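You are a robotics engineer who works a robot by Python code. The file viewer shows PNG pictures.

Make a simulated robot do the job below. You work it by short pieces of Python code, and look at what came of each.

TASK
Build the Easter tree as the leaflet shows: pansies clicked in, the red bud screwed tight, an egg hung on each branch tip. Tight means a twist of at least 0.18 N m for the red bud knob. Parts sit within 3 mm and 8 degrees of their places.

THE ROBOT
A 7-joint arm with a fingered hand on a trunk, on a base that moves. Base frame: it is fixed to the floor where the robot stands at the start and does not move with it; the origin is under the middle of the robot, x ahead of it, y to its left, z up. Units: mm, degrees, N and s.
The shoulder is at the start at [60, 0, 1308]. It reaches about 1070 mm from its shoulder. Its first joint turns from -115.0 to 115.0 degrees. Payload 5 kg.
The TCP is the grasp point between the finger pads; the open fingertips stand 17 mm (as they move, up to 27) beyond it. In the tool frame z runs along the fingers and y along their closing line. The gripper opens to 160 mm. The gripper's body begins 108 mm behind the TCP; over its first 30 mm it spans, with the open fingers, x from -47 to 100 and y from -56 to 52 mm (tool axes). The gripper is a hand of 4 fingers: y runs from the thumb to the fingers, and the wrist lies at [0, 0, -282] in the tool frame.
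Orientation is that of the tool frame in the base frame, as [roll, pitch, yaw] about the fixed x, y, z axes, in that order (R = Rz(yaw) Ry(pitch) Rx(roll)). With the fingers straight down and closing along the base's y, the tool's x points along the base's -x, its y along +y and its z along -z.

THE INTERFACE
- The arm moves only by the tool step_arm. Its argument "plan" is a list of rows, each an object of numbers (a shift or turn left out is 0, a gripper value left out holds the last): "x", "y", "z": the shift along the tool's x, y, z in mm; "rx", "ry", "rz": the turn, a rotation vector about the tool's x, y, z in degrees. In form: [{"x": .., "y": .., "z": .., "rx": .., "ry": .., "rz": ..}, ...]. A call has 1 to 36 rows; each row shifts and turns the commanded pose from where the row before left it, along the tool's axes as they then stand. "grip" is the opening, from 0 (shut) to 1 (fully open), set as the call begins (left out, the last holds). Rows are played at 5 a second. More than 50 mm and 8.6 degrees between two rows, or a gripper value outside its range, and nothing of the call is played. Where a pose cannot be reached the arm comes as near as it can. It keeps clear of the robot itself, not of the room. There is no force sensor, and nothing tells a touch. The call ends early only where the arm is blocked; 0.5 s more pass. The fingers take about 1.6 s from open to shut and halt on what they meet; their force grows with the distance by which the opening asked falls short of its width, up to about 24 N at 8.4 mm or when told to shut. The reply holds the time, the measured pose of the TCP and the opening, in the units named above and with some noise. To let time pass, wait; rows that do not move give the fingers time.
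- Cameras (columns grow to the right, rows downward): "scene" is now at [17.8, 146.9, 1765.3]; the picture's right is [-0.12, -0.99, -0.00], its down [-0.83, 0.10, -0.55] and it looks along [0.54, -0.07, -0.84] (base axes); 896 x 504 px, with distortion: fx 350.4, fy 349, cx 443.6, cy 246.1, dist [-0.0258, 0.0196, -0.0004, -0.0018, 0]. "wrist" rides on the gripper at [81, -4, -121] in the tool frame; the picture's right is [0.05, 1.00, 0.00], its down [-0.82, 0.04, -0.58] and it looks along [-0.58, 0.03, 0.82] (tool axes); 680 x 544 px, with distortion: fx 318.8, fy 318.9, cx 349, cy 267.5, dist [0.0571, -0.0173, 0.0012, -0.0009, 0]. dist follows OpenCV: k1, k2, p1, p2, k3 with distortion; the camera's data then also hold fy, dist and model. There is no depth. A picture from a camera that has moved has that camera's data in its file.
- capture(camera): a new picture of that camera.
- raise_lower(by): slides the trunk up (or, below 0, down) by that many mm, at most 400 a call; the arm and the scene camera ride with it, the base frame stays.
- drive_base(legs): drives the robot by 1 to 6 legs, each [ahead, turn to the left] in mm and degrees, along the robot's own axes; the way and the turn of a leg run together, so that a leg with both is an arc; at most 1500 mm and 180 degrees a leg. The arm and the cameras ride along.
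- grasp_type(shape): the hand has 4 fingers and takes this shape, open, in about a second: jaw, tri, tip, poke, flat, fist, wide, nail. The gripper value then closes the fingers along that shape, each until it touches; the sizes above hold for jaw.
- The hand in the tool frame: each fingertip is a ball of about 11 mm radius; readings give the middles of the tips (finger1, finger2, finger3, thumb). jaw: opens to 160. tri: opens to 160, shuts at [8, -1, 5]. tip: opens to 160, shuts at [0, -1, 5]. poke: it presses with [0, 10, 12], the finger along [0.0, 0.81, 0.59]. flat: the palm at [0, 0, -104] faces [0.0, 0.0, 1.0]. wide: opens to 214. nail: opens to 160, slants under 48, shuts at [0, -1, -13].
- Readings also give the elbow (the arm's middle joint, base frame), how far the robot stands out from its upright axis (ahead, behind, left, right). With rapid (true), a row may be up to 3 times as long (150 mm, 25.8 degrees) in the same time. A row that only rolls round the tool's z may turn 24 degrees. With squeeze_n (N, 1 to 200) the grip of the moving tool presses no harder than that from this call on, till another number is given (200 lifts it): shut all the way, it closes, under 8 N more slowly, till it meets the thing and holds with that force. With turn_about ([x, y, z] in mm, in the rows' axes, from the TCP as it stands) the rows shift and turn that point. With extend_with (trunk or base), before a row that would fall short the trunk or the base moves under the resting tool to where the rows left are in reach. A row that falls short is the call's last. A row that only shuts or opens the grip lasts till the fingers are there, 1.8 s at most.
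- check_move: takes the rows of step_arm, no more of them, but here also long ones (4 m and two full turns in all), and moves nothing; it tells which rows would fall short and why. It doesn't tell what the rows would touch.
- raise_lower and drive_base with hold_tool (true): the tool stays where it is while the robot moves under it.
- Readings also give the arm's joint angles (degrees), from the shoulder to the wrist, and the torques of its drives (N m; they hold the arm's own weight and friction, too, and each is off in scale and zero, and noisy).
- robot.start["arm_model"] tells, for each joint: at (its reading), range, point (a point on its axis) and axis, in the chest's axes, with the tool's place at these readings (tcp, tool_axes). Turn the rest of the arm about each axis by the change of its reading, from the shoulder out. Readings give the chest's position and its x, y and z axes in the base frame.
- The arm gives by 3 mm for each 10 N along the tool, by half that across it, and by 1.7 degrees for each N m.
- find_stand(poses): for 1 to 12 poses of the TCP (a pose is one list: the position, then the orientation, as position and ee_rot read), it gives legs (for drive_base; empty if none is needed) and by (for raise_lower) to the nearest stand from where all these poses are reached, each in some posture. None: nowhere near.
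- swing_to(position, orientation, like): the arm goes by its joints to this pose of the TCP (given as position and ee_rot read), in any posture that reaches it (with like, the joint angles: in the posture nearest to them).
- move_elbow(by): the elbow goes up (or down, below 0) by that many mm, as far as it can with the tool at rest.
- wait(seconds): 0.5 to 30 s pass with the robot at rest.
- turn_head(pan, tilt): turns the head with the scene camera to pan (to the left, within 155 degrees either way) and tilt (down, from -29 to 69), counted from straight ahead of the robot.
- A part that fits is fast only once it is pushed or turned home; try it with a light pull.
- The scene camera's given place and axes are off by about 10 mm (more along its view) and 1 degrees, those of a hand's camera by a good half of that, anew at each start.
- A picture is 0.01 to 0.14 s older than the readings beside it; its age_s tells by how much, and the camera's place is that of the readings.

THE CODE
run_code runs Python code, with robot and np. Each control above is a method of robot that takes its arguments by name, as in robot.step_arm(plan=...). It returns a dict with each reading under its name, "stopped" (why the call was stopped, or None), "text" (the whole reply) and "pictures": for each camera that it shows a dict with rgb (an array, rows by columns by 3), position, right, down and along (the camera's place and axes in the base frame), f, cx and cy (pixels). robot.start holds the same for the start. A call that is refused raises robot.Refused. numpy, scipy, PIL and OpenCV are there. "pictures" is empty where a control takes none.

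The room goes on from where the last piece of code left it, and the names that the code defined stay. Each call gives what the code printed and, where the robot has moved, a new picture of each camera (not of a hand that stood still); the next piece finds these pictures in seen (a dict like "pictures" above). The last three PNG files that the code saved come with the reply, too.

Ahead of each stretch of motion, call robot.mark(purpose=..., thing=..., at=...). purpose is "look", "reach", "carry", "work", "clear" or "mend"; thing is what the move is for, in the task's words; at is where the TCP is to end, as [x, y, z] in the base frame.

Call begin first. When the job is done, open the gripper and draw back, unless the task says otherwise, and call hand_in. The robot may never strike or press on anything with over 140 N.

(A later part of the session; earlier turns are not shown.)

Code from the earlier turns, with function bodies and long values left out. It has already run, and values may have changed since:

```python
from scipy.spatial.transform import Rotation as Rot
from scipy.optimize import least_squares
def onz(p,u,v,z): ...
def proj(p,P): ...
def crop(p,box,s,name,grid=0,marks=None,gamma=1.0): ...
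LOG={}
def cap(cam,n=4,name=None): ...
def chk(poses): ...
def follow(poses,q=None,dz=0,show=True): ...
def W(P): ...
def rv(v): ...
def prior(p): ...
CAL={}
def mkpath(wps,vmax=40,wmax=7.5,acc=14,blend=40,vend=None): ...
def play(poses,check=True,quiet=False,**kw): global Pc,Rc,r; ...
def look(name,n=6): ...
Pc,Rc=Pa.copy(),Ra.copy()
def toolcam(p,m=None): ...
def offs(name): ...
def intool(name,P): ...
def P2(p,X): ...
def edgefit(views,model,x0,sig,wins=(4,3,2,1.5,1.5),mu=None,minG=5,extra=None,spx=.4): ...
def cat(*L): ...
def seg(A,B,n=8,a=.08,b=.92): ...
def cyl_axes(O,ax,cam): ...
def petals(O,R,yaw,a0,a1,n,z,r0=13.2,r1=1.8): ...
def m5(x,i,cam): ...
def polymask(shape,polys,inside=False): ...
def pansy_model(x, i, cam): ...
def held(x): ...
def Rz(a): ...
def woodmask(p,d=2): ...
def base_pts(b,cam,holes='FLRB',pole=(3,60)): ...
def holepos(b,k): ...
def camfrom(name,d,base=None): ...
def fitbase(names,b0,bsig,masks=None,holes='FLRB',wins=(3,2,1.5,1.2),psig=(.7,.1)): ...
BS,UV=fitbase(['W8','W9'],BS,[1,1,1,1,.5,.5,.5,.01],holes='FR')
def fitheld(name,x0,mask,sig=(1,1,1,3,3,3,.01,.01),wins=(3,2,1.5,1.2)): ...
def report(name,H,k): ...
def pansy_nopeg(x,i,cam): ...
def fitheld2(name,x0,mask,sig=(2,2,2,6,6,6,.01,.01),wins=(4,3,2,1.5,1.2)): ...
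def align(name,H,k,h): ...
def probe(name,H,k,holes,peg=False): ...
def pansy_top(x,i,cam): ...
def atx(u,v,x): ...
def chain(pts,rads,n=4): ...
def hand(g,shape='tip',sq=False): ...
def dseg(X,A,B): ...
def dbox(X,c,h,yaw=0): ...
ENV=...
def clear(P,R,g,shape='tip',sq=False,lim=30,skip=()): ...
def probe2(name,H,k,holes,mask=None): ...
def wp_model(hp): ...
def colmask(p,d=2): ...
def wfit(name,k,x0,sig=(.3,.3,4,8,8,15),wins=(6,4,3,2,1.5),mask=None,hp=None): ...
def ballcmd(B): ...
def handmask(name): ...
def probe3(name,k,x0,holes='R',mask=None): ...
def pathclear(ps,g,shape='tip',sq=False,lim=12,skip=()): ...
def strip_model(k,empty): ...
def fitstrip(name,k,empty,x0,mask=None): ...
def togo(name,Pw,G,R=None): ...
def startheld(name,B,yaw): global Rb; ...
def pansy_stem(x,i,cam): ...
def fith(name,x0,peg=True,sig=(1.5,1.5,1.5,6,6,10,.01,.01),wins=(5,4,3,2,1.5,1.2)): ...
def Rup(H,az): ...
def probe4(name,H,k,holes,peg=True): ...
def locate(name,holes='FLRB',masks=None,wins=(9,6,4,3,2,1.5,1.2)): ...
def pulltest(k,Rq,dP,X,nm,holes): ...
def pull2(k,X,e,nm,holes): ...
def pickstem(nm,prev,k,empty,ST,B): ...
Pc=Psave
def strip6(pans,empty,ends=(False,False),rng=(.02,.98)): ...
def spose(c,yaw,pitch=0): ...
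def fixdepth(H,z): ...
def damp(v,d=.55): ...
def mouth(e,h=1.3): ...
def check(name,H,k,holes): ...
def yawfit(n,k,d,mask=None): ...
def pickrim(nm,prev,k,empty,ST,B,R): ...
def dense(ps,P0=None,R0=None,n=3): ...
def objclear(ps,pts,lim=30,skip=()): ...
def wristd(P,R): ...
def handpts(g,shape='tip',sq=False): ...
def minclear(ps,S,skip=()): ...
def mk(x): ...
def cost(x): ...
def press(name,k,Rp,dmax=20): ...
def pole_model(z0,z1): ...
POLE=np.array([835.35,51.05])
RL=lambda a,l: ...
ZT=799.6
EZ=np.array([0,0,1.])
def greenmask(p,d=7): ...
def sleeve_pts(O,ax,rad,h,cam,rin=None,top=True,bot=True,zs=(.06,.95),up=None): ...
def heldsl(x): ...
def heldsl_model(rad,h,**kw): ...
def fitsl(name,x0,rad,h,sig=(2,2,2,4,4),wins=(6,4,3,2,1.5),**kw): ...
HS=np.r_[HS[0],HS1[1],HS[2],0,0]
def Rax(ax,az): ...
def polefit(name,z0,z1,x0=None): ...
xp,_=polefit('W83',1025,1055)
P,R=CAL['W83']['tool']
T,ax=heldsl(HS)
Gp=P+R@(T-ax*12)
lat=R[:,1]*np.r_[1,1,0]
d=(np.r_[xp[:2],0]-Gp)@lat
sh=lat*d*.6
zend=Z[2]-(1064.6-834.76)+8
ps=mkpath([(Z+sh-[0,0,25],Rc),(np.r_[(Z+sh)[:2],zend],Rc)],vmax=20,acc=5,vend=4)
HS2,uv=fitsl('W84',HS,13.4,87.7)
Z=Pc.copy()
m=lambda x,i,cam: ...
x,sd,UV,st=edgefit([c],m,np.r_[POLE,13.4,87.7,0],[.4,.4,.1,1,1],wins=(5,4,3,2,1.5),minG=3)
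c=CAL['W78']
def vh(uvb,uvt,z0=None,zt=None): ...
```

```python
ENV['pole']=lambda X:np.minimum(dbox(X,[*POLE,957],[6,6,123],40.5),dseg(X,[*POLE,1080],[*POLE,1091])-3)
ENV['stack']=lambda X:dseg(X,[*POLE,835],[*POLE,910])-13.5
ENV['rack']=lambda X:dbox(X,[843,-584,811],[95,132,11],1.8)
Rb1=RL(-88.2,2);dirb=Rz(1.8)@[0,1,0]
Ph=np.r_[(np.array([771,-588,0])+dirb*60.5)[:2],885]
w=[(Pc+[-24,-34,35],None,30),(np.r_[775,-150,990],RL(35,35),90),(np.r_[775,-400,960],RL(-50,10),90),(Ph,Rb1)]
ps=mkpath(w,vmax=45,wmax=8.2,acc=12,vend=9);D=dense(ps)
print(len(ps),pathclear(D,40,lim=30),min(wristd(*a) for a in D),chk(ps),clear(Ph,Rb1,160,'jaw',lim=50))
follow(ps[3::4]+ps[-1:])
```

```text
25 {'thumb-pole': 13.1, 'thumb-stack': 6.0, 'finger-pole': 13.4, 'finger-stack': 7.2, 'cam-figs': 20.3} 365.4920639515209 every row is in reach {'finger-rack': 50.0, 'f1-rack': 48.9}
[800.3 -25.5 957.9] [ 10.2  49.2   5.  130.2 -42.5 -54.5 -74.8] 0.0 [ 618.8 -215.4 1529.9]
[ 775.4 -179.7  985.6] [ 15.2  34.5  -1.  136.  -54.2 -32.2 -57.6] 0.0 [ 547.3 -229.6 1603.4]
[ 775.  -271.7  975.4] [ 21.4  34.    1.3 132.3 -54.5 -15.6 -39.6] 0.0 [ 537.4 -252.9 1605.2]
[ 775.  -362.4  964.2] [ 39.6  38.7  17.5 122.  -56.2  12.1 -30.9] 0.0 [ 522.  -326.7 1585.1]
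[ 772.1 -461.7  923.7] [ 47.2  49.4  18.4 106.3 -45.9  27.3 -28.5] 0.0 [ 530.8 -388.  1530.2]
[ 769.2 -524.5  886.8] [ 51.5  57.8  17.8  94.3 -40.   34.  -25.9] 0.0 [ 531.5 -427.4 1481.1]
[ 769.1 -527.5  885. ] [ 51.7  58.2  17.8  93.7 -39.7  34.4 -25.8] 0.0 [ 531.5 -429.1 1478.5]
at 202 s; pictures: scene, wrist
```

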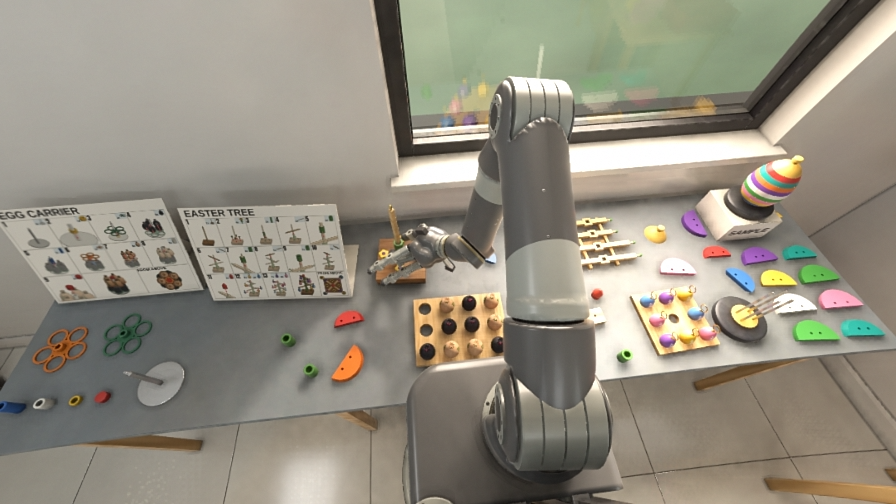

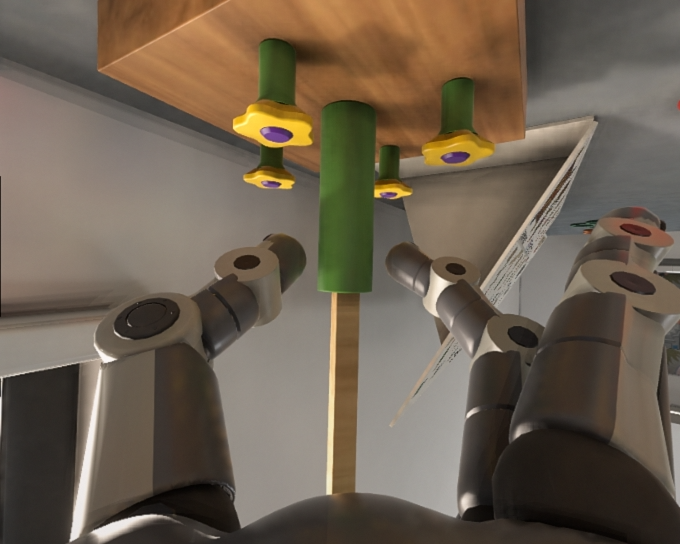

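```python
robot.mark(purpose='reach',thing='long branch',at=W(Ph-[0,0,63]))
play(ps)
r=robot.grasp_type(shape='jaw');print(r['fingertips'],r['opening'],r['time'])
look('W86',8);crop(CAL['W86'],(230,30,600,400),3,'a.png',20,gamma=1.3)
```

```text
t 207.4 25 rows; cmd [ 769.1 -527.5  885. ] err [ 0.3 -1.6  0.9] [0.2, 0.01, -0.1] open 38.1 q [52.3, 58.5, 18.4, 93.4, -40.4, 34.8, -25.8] tips [-0.3, 31.1, 7.5] [0.3, -33.0, 3.3]
[[29.9, 91.8, 6.1], [-0.3, 88.7, 6.6], [-29.7, 91.7, 5.4], [0.2, -88.1, 5.5]] 159.9 208.3
at 208 s; pictures: scene, wrist, a.png
```

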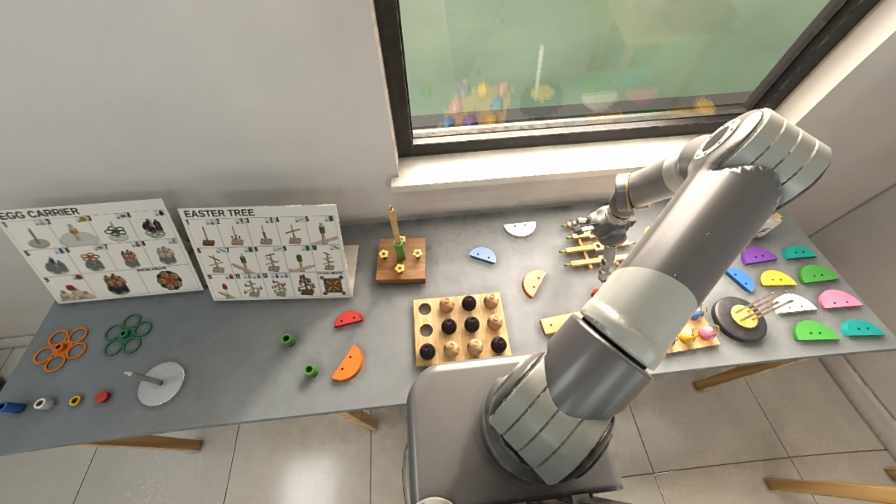

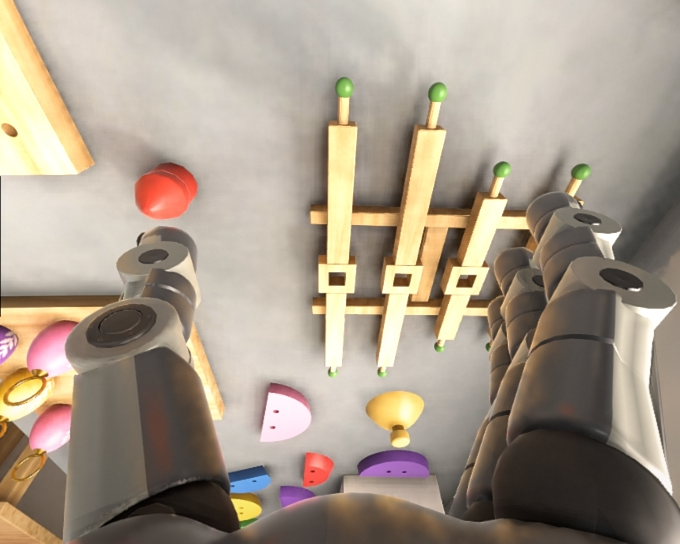

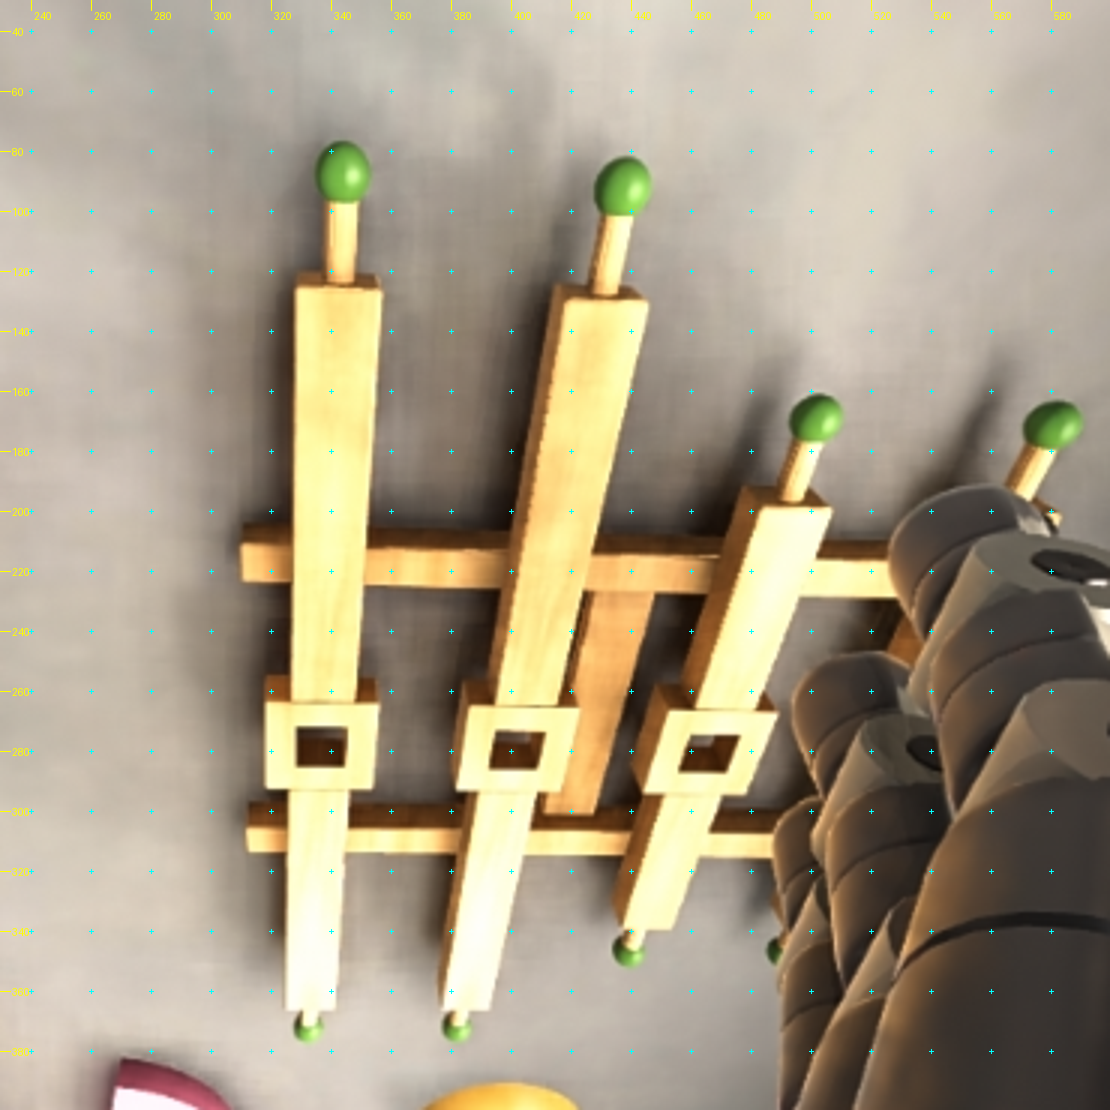

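```python
def ball_pts(C,rad,cam,a0=0,a1=345,n=16,ref=None):
    v=C-cam['position'];D=np.linalg.norm(v);v=v/D;e1=np.array(cam['right'] if ref is None else ref,float);e1=e1-v*(e1@v);e1/=np.linalg.norm(e1);e2=np.cross(v,e1)
    rr=rad*np.sqrt(1-(rad/D)**2);C2=C-v*rad*rad/D;t=np.radians(np.linspace(a0,a1,n))[:,None]
    return C2+rr*(np.cos(t)*e1+np.sin(t)*e2),-np.sin(t)*e1+np.cos(t)*e2
# shape: hub half, hole half, hub half thickness, arm half width, arm top, arm half length, bead centre, bead radius
BSH=np.array([13.9,6.3,6,7.9,5.2,108.5,126,5.])
def branch_pts(O,R,s,cam,short=False,near=True,far=True,nearfrom=16,beads=True):
    hb,hh,ht,a,at,La,Lb,rb=s
    if short: La-=40;Lb-=40
    F=lambda x,y,z:O+R@np.array([x,y,z],float);L=[]
    for h,n in((hb,6),(hh,4)):
        for p,q in(((h,h),(h,-h)),((h,-h),(-h,-h)),((-h,-h),(-h,h)),((-h,h),(h,h))):
            if h==hb and p[0]==q[0]: L+=[seg(F(p[0],y0,ht),F(p[0],y1,ht),2,0,1) for y0,y1 in((9.8,12.3),(-9.8,-12.3))]
            else: L.append(seg(F(*p,ht),F(*q,ht),n,.2,.8))
    for sg,on in((1,near),(-1,far)):
        if not on: continue
        for y in(a,-a): L.append(seg(F(sg*nearfrom,y,at),F(sg*(La-2),y,at),14,0,1))
        L+=[seg(F(sg*La,y0,at),F(sg*La,y1,at),2,0,1) for y0,y1 in((4.5,6.3),(-4.5,-6.3))]
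        if beads: L.append(ball_pts(F(sg*Lb,0,0),rb,cam,-115,115,12,ref=R[:,0]*sg))
    return cat(*L)
names=['W78','W86'];pri=[prior(LOG[n]) for n in names]
def m(x,i,cam):
    c=camfrom(names[i],x[18+6*i:24+6*i],pri[i])
    return cat(*[branch_pts(np.r_[x[3*k:3*k+2],x[9]],Rz(x[3*k+2]),x[10:18],c,short=k==2) for k in range(3)])+(c,)
x0=np.r_[771,-588,91.8,821,-586.4,91.8,871,-584.8,91.8,815.5,BSH,np.zeros(12)]
x,sd,UV,st=edgefit([CAL[n] for n in names],m,x0,np.r_[[3,3,2]*3,2,[.5,.5,.3,.5,.5,2,2,.5],[.7]*3+[.1]*3,[.7]*3+[.1]*3],wins=(5,4,3,2,1.5,1.2),minG=5)
print(np.round(x,2).tolist(),np.round(sd,2).tolist(),st)
crop(CAL['W86'],(280,60,540,390),3.5,'a.png',20,gamma=1.3,marks=UV[1])
for i,n in enumerate(names): CAL[n]=camfrom(n,x[18+6*i:24+6*i],pri[i])
BR=x[:9].reshape(3,3);ZB=x[9];BSH=x[10:18]
c=CAL['W86'];print('rail',[ (onz(c,*p,809.6)-np.r_[BR[0,:2],0])@Rz(BR[0,2]) for p in((310.5,210.5),(310.5,223.3),(312,305.5),(312,313),(460,214.5),(460,227))])
```

```text
[770.47, -587.38, 92.02, 820.47, -585.64, 92.02, 870.53, -583.93, 92.04, 815.74, 14.04, 6.39, 5.75, 7.86, 5.7, 108.62, 125.67, 4.85, -0.42, 0.33, -0.32, 0.15, -0.0, -0.01, 0.5, -0.46, 0.29, 0.06, -0.06, 0.0] [0.49, 0.53, 0.07, 0.52, 0.53, 0.08, 0.58, 0.55, 0.08, 0.6, 0.04, 0.04, 0.08, 0.02, 0.07, 0.2, 0.23, 0.03, 0.49, 0.48, 0.49, 0.05, 0.06, 0.07, 0.48, 0.48, 0.49, 0.06, 0.07, 0.07] [(346, 372, 0.14), (370, 372, 0.15)]
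rail [array([ 50.4,  19.3, 809.6]), array([ 40.4,  19.5, 809.6]), array([-39.9,  19.7, 809.6]), array([-49. ,  19.8, 809.6]), array([ 50.6, -85.7, 809.6]), array([ 40.6, -88.4, 809.6])]
at 208 s; pictures: a.png
```

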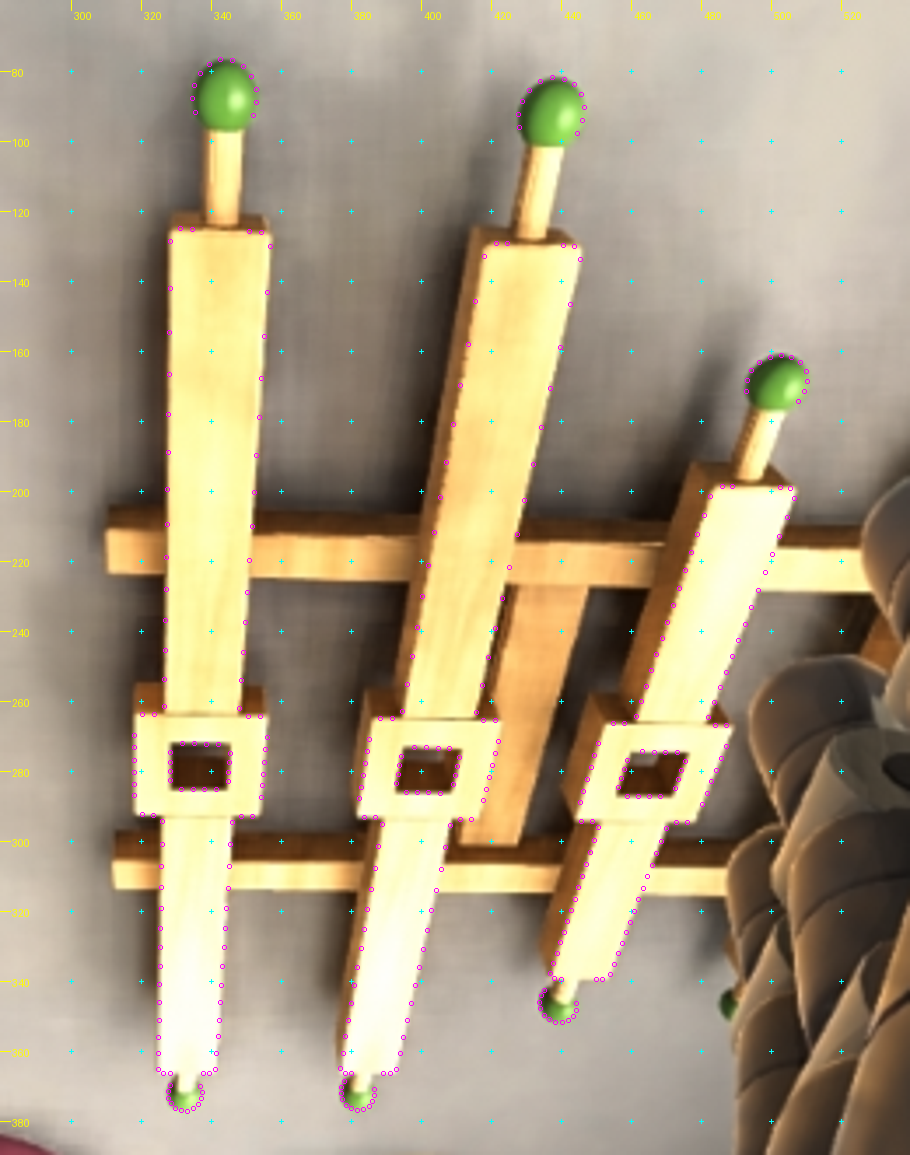

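```python
Gb=np.array([0,-.8,5.0]);DG=61.5;ZG=2.7
def bgoal(b,zb,off=1.3): return np.r_[b[:2],zb]+Rz(b[2])@[DG,off,ZG]
Rg=RL(BR[0,2]-180,2);Pg=togo('W86',bgoal(BR[0],ZB),Gb,Rg);print(Pg,offs('W86'))
ps=mkpath([(Pg+[0,0,20],Rg)],vmax=8,acc=3,vend=3);print(len(ps))
play(ps,grip=24/160);print(r['fingertips'])
look('W87',8)
def fitbr(name,b,zb,short=False,mask=None,**kw):
    c=dict(CAL[name])
    if mask is not None:c['mask']=mask
    m=lambda x,i,cam:branch_pts(np.r_[x[:2],x[3]],Rz(x[2]),BSH,cam,short,**kw)
    x,sd,UV,st=edgefit([c],m,np.r_[b,zb],[2,2,1,1.5],wins=(5,4,3,2,1.5,1.2),minG=5);print('branch',np.round(x,2).tolist(),np.round(sd,2).tolist(),st);return x[:3],x[3],UV[0]
b,zb,uv=fitbr('W87',BR[0],ZB)
crop(CAL['W87'],(230,60,480,460),2.6,'a.png',20,gamma=1.2,marks=uv)
```

```text
[ 766.6 -524.1  822.6] (array([ 0.9, -1.6,  0.8]), array([ 0.1, -0.1, -0.1]))
8
t 210.4 8 rows; cmd [ 766.6 -524.1  842.6] err [ 0.6  0.1 -0.3] [0.1, 0.0, -0.32] open 42.6 q [50.7, 63.2, 16.3, 91.6, -40.6, 30.8, -23.5] tips [0.8, 26.3, 6.1] [0.2, -40.6, 3.7]
[[30.7, 26.2, 7.2], [0.8, 26.3, 6.1], [-29.9, 25.0, 7.1], [0.2, -40.6, 3.7]]
branch [769.76, -586.43, 92.12, 816.15] [0.03, 0.07, 0.02, 0.11] [(124, 124, 0.26)]
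at 211 s; pictures: scene, wrist, a.png
```

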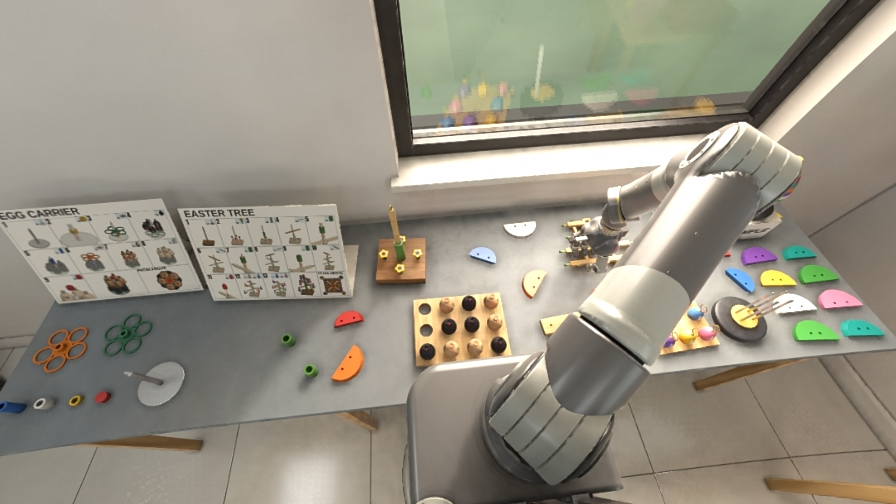

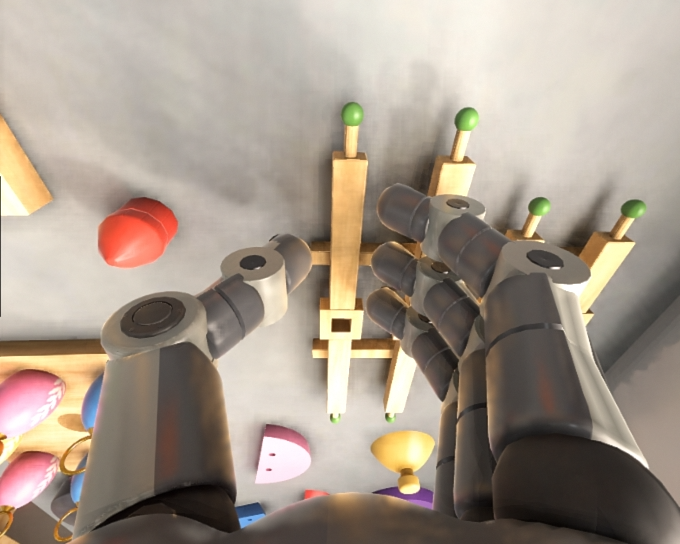

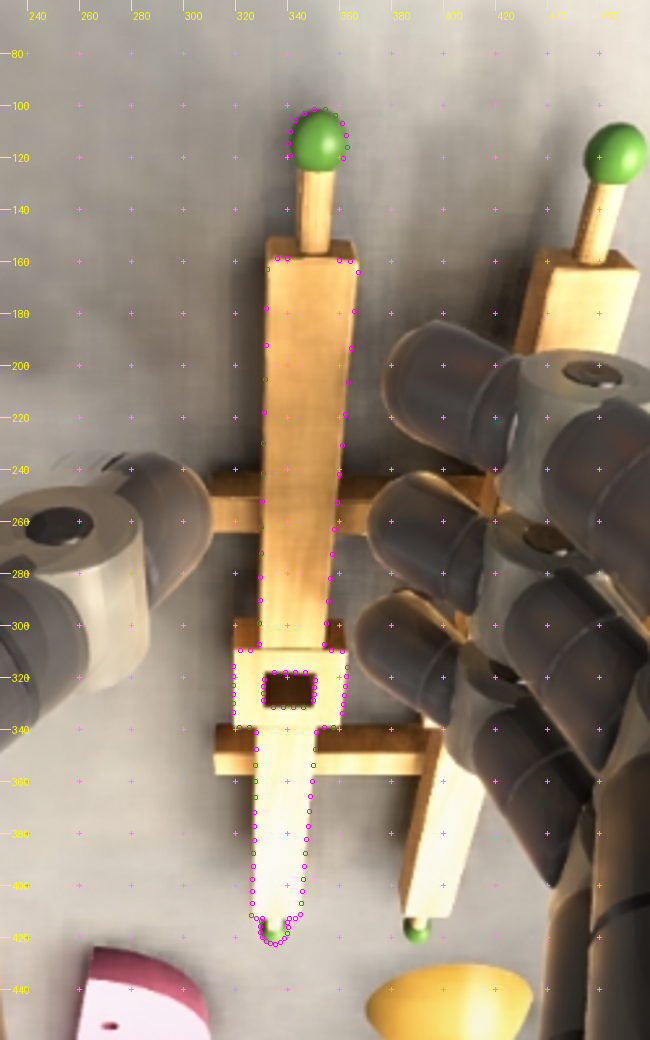

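```python
x=robot.capture(camera='wrist');print({k:v for k,v in x.items() if k in('time','opening','fingertips')})
crop(x['pictures']['wrist'],(230,150,480,360),3,'a.png',20)
print(intool('W87',bgoal(b,zb))-Gb)
```

```text
{}
[ 0.7 -0.9 18.6]
at 211 s; pictures: a.png
```

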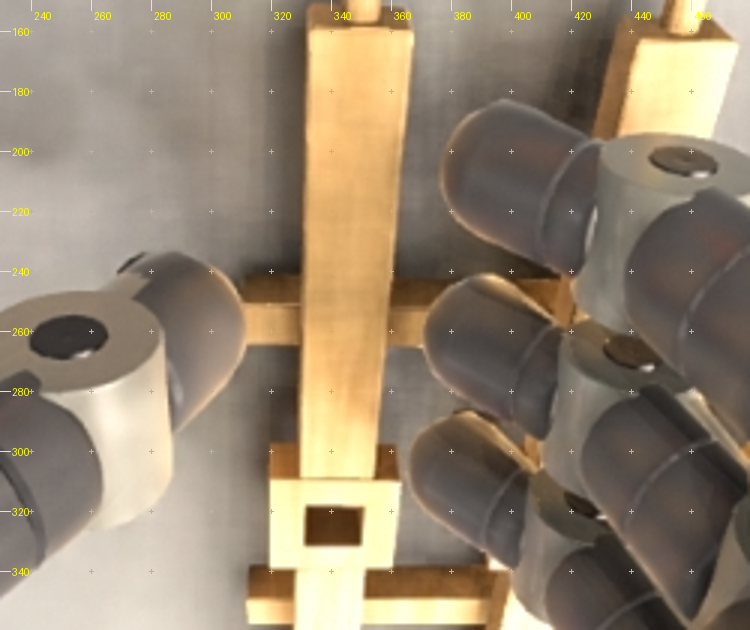

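```python
Rg=RL(b[2]-180,2);Pg=togo('W87',bgoal(b,zb),Gb,Rg)
ps=mkpath([(Pg,Rg)],vmax=8,acc=4,vend=2.5);play(ps,grip=24/160,squeeze_n=12);print(r['fingertips'])
look('W88',8);b,zb,uv=fitbr('W88',b,zb,mask=polymask((544,680),[[(355,170),(500,170),(500,400),(362,400),(358,340),(355,330)],[(250,225),(326,225),(326,300),(250,300)]]))
print(intool('W88',bgoal(b,zb))-Gb)
crop(CAL['W88'],(230,100,480,480),2.6,'a.png',20,gamma=1.2,marks=uv)
```

```text
t 212.1 5 rows; cmd [ 766.5 -524.1  824. ] err [-0.5  0.4 -1.2] [0.1, 0.0, -0.42] open 25.7 q [50.1, 65.4, 15.5, 90.5, -40.6, 29.4, -22.8] tips [0.4, 21.6, 6.1] [0.2, -24.9, 4.0]
[[30.5, 22.3, 6.0], [0.4, 21.6, 6.1], [-29.5, 22.3, 5.5], [0.2, -24.9, 4.0]]
branch [770.24, -586.45, 92.12, 815.99] [0.03, 0.07, 0.02, 0.09] [(99, 124, 0.27)]
[-0.7  0.6  0.1]
at 212 s; pictures: scene, wrist, a.png
```

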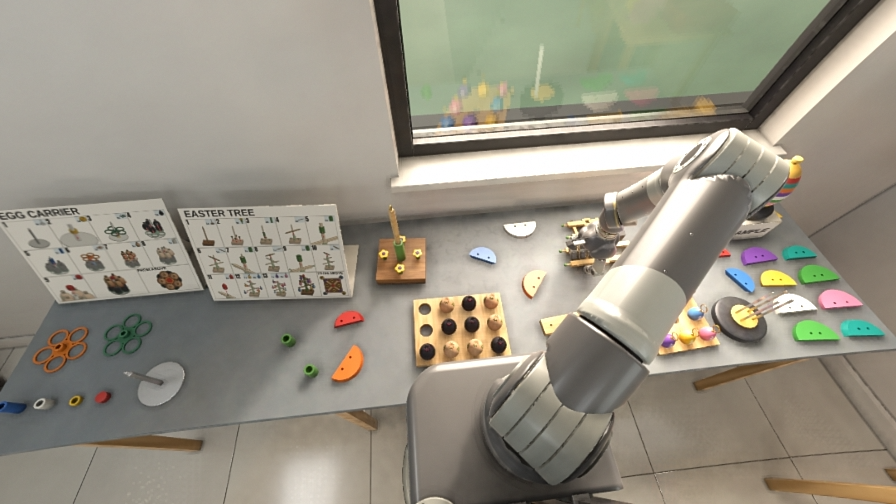

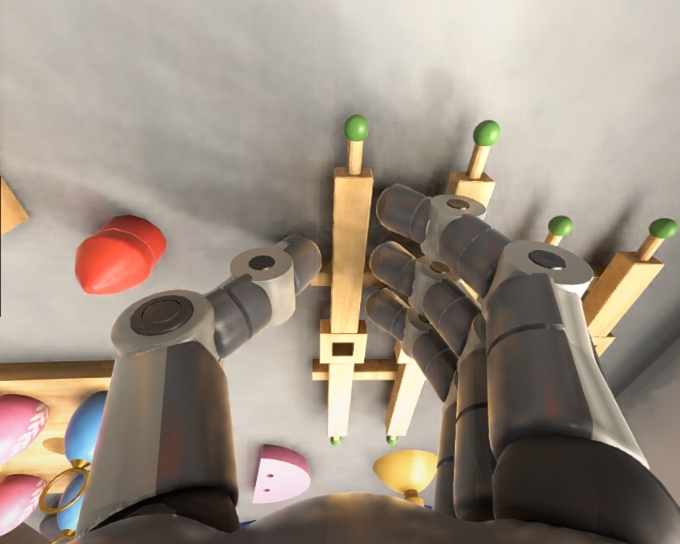

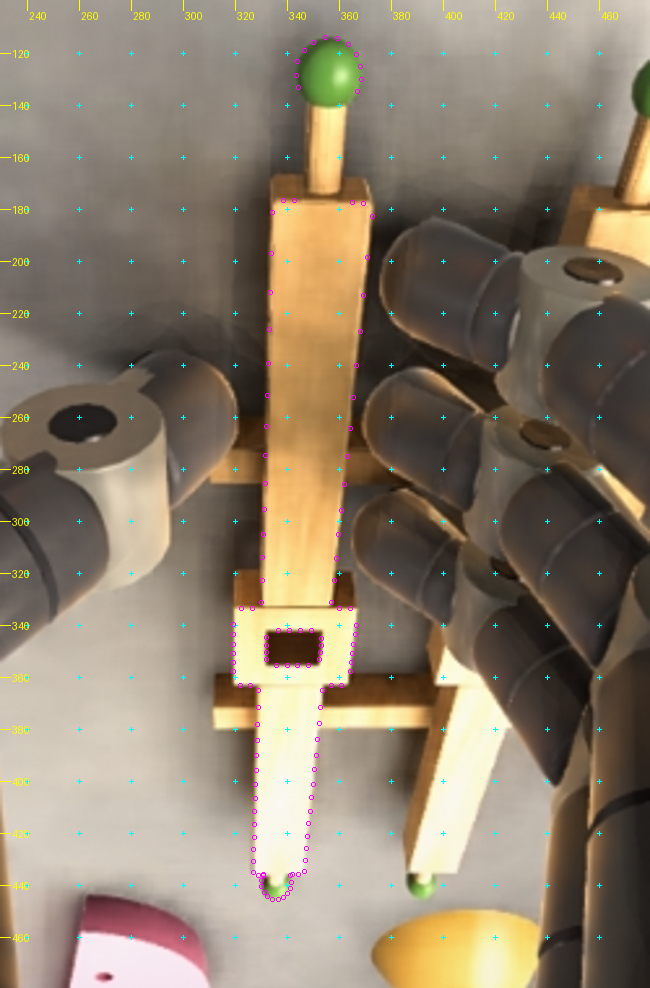

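```python
MJ=polymask((544,680),[[(352,175),(500,175),(500,400),(368,400),(364,332),(350,330)],[(250,228),(336,228),(336,292),(250,300)]])
def fitheldbr(name,x0,short=False,mask=MJ,sig=(2,2,2,3,3,3),wins=(6,4,3,2,1.5,1.2),**kw):
    tc=toolcam(LOG[name])
    if mask is not None: tc['mask']=mask
    m=lambda x,i,cam:branch_pts(x[:3],RB0@rv(x[3:6]),BSH,cam,short,**kw)
    x,sd,UV,st=edgefit([tc],m,x0,sig,wins=wins,minG=4);P,R=CAL[name]['tool'];Rw=R@RB0@rv(x[3:6])
    print('held',np.round(x,2).tolist(),np.round(sd,2).tolist(),st,'hub',np.round(P+R@x[:3],1).tolist(),'roll,pitch,yaw',np.round(Rot.from_matrix(Rw).as_euler('xyz',degrees=True),1).tolist());return x,UV[0]
RB0=CAL['W88']['tool'][1].T@Rz(b[2]);HB=np.r_[intool('W88',np.r_[b[:2],zb]),0,0,0];print(HB)
play([(Pc,Rc)],grip=0,squeeze_n=12);print(r['fingertips'])
look('W89',4);HB1,uv=fitheldbr('W89',HB)
crop(LOG['W89'],(230,100,480,480),2.6,'a.png',20,gamma=1.2,marks=uv)
assert np.abs(HB1[3:]).max()<5
robot.mark(purpose='carry',thing='long branch',at=W([796,97,935]))
Z=Pc.copy();play([(Z+[0,0,d],Rc) for d in (2,7,15,25)]);print(r['fingertips'])
look('W90',8);HB2,uv=fitheldbr('W90',HB1)
crop(LOG['W90'],(230,100,480,480),2.6,'b.png',20,gamma=1.2,marks=uv)
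```

```text
[-62.1   1.2  10.    0.    0.    0. ]
t 213.2 1 rows; cmd [ 766.5 -524.1  824. ] err [-0.8  0.6 -1. ] [0.1, 0.0, -0.22] open 13.0 q [50.1, 65.3, 15.5, 90.6, -40.7, 29.4, -22.8] tips [0.2, 15.8, 6.2] [-0.1, -21.8, 5.2]
[[30.3, 14.5, 6.6], [0.2, 15.8, 6.2], [-30.7, 16.0, 6.8], [-0.1, -21.8, 5.2]]
held [-62.37, -0.73, 10.32, -0.19, 0.12, 0.77] [0.09, 0.04, 0.12, 0.43, 0.07, 0.02] [(104, 124, 0.19)] hub [768.3, -586.6, 815.7] roll,pitch,yaw [-0.2, 0.1, 93.0]
t 214.5 4 rows; cmd [ 766.5 -524.1  849. ] err [-1.1 -1.1 -1.3] [0.1, -0.1, -0.22] open 10.2 q [50.8, 62.3, 16.3, 92.4, -40.2, 31.0, -23.8] tips [-0.4, 14.9, 6.8] [0.5, -18.6, 4.1]
[[30.3, 14.5, 6.6], [-0.4, 14.9, 6.8], [-30.7, 16.0, 6.8], [0.5, -18.6, 4.1]]
held [-62.34, -0.25, 10.67, 1.41, -0.31, 0.38] [0.1, 0.04, 0.13, 0.43, 0.07, 0.02] [(100, 124, 0.22)] hub [768.7, -587.5, 840.2] roll,pitch,yaw [1.4, -0.3, 92.6]
at 214 s; pictures: scene, wrist, a.png, b.png
```

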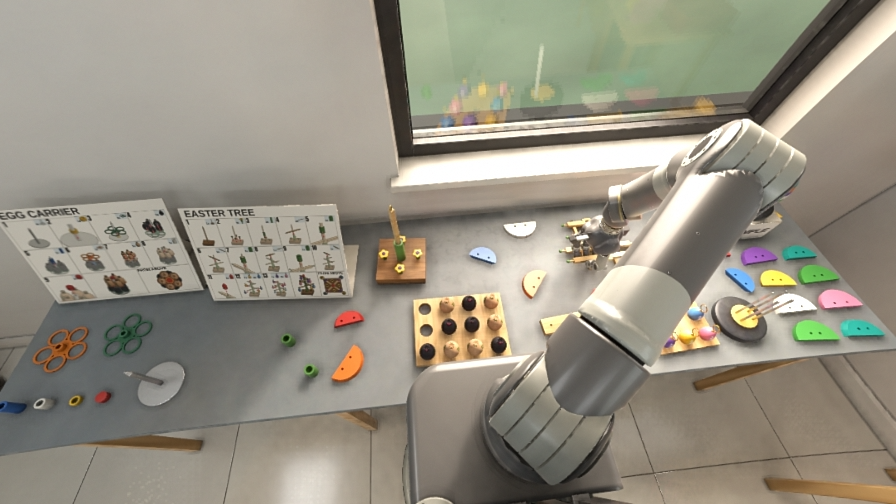

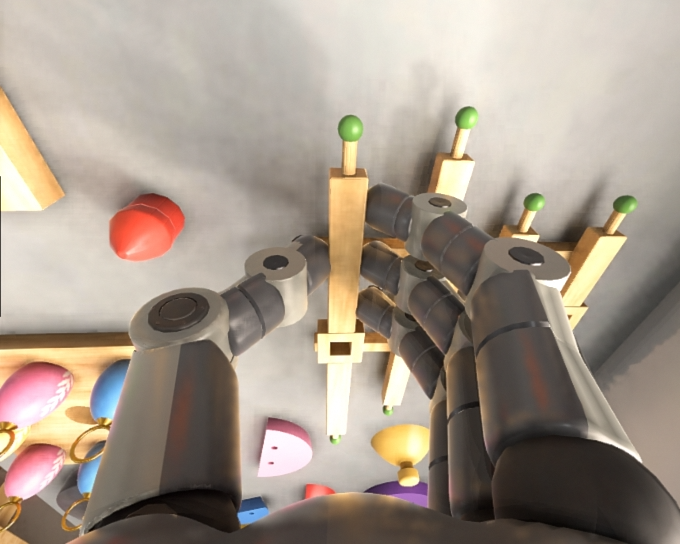

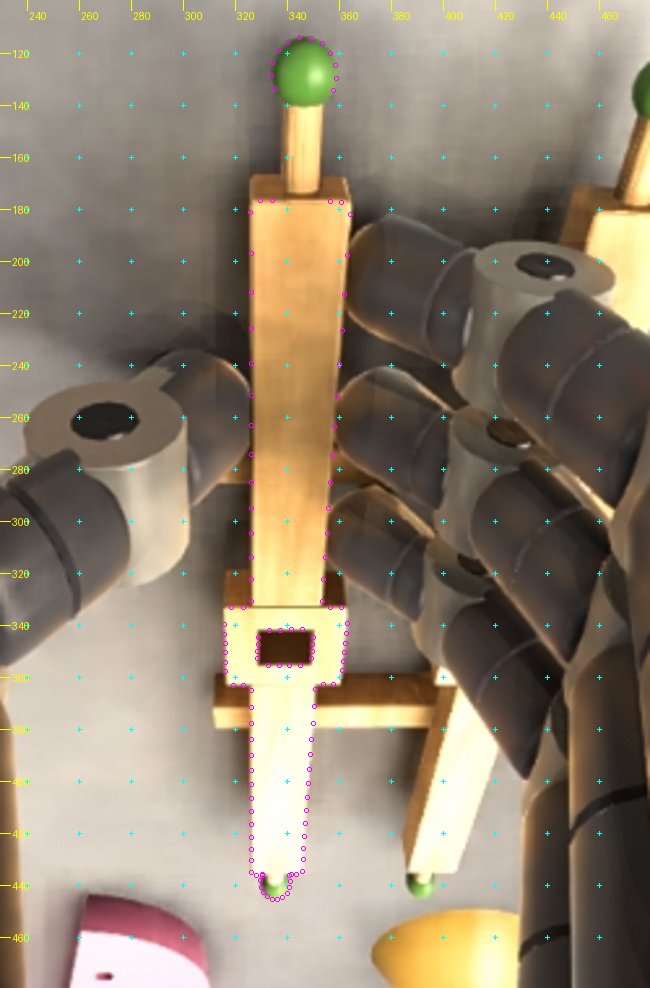

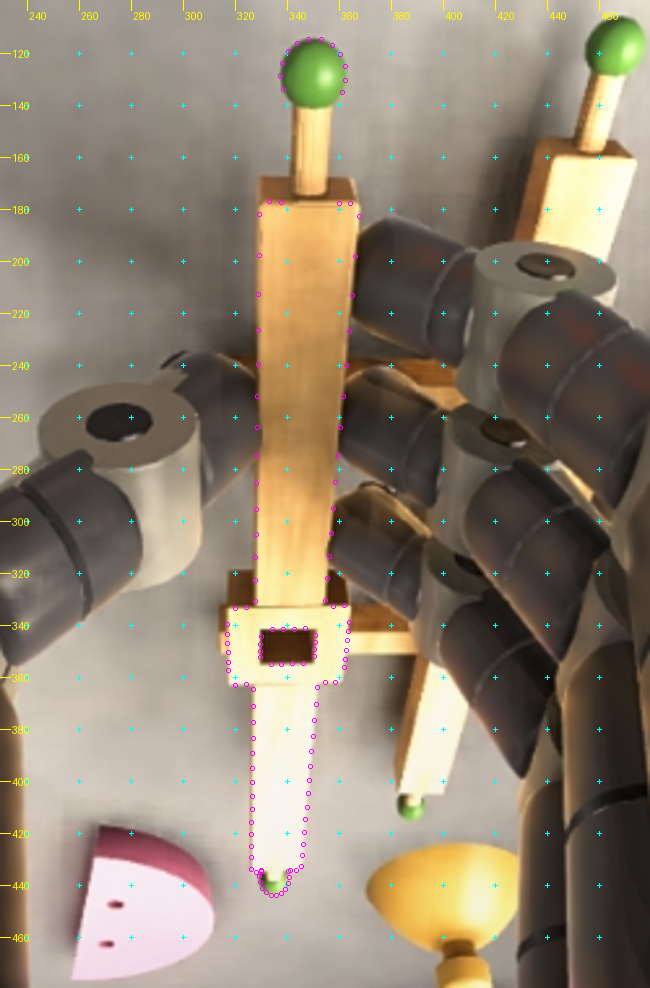

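```python
def brpose(H,yaw,z,C=None):
    R=Rz(yaw)@(RB0@rv(H[3:6])).T;C=POLE if C is None else C;return np.r_[C[:2],z]-R@H[:3],R
def brspheres(H,short=False):
    Rb_=RB0@rv(H[3:6]);L=86 if short else 126
    return np.array([np.r_[H[:3]+Rb_[:,0]*s,10 if abs(s)>15 else 16] for s in np.linspace(-L,L,19)])
Ph,Rh=brpose(HB2,130.5,1113)
w=[(Pc+[3,25,90],None,70),(np.r_[785,-130,1135],brpose(HB2,122,0)[1],150),(Ph+[-2,-35,10],Rh,25),(Ph,Rh)]
ps=mkpath(w,vmax=45,wmax=7,acc=12,vend=6);D=dense(ps)
print(len(ps),pathclear(D,12,'jaw',lim=35),objclear(D,brspheres(HB2)),min(wristd(*a) for a in D))
dn=[(Ph-[0,0,d],Rh) for d in np.linspace(0,1113-929,12)];print(pathclear(dn,26,'jaw',lim=35),objclear(dn,brspheres(HB2),skip=('pole','stack')),chk(ps[::3]+dn[::3]+dn[-1:]))
play(ps)
look('W91',8);HB3,uv=fitheldbr('W91',HB2)
c=CAL['W91'];crop(c,(290,230,400,400),7,'a.png',10,marks=np.vstack([uv,P2(c,np.array([[*POLE,z] for z in(1060,1070,1080,1094)]))]))
```

```text
22 {'thumb-table': 33.8, 'thumb-rack': 11.4, 'finger-rack': 12.9, 'f1-table': 34.3, 'f1-rack': 11.9, 'f3-rack': 14.0, 'finger-pole': 32.5, 'f3-pole': 22.3} {'table': 27.0, 'rack': 4.6, 'pole': 3.0} 462.4093807561614
{'f3-pole': 21.0, 'body-pole': 12.4, 'f3-stack': 22.5, 'f1-leaf': 33.6} {} every row is in reach
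t 219.2 22 rows; cmd [ 794.9   98.9 1121.2] err [ 0.1 -0.  -0.1] [0.16, 0.01, -0.17] open 10.9 q [2.4, 33.1, 39.7, 104.3, -45.2, 56.7, -2.8] tips [-0.2, 15.6, 6.0] [0.5, -18.6, 4.1]
held [-62.6, -0.46, 10.64, 1.01, -0.61, 0.14] [0.1, 0.04, 0.13, 0.45, 0.08, 0.02] [(100, 124, 0.26)] hub [835.1, 49.9, 1112.9] roll,pitch,yaw [-0.5, -0.4, 130.1]
at 219 s; pictures: scene, wrist, a.png
```

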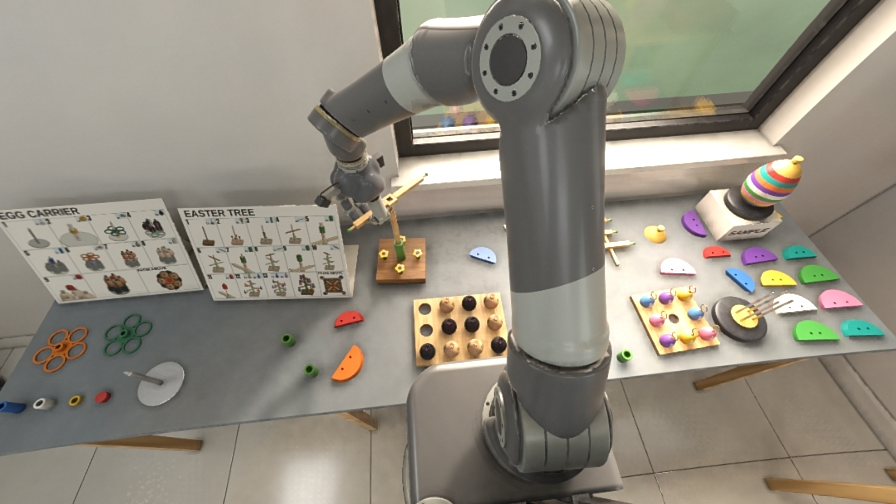

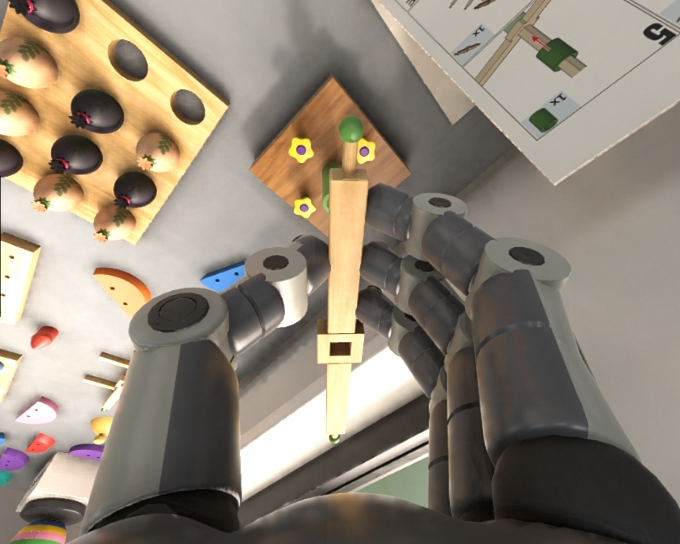

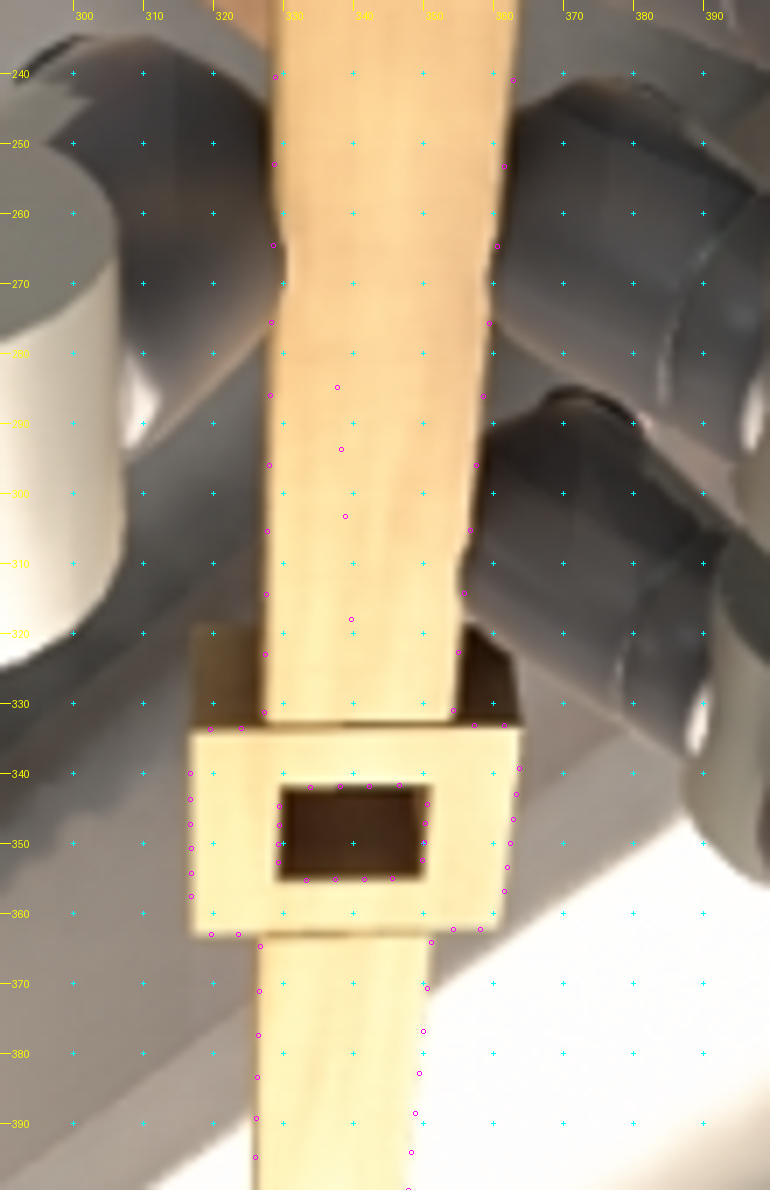

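```python
S9=cap('scene',8,'S9');crop(S9,(570,190,680,310),8,'a.png',10)
crop(LOG['W91'],(0,310,150,450),7,'b.png',10,gamma=1.4)
crop(LOG['W90'],(380,60,680,400),3,'c.png',20,gamma=1.2)
```

```text
at 219 s; pictures: a.png, b.png, c.png
```

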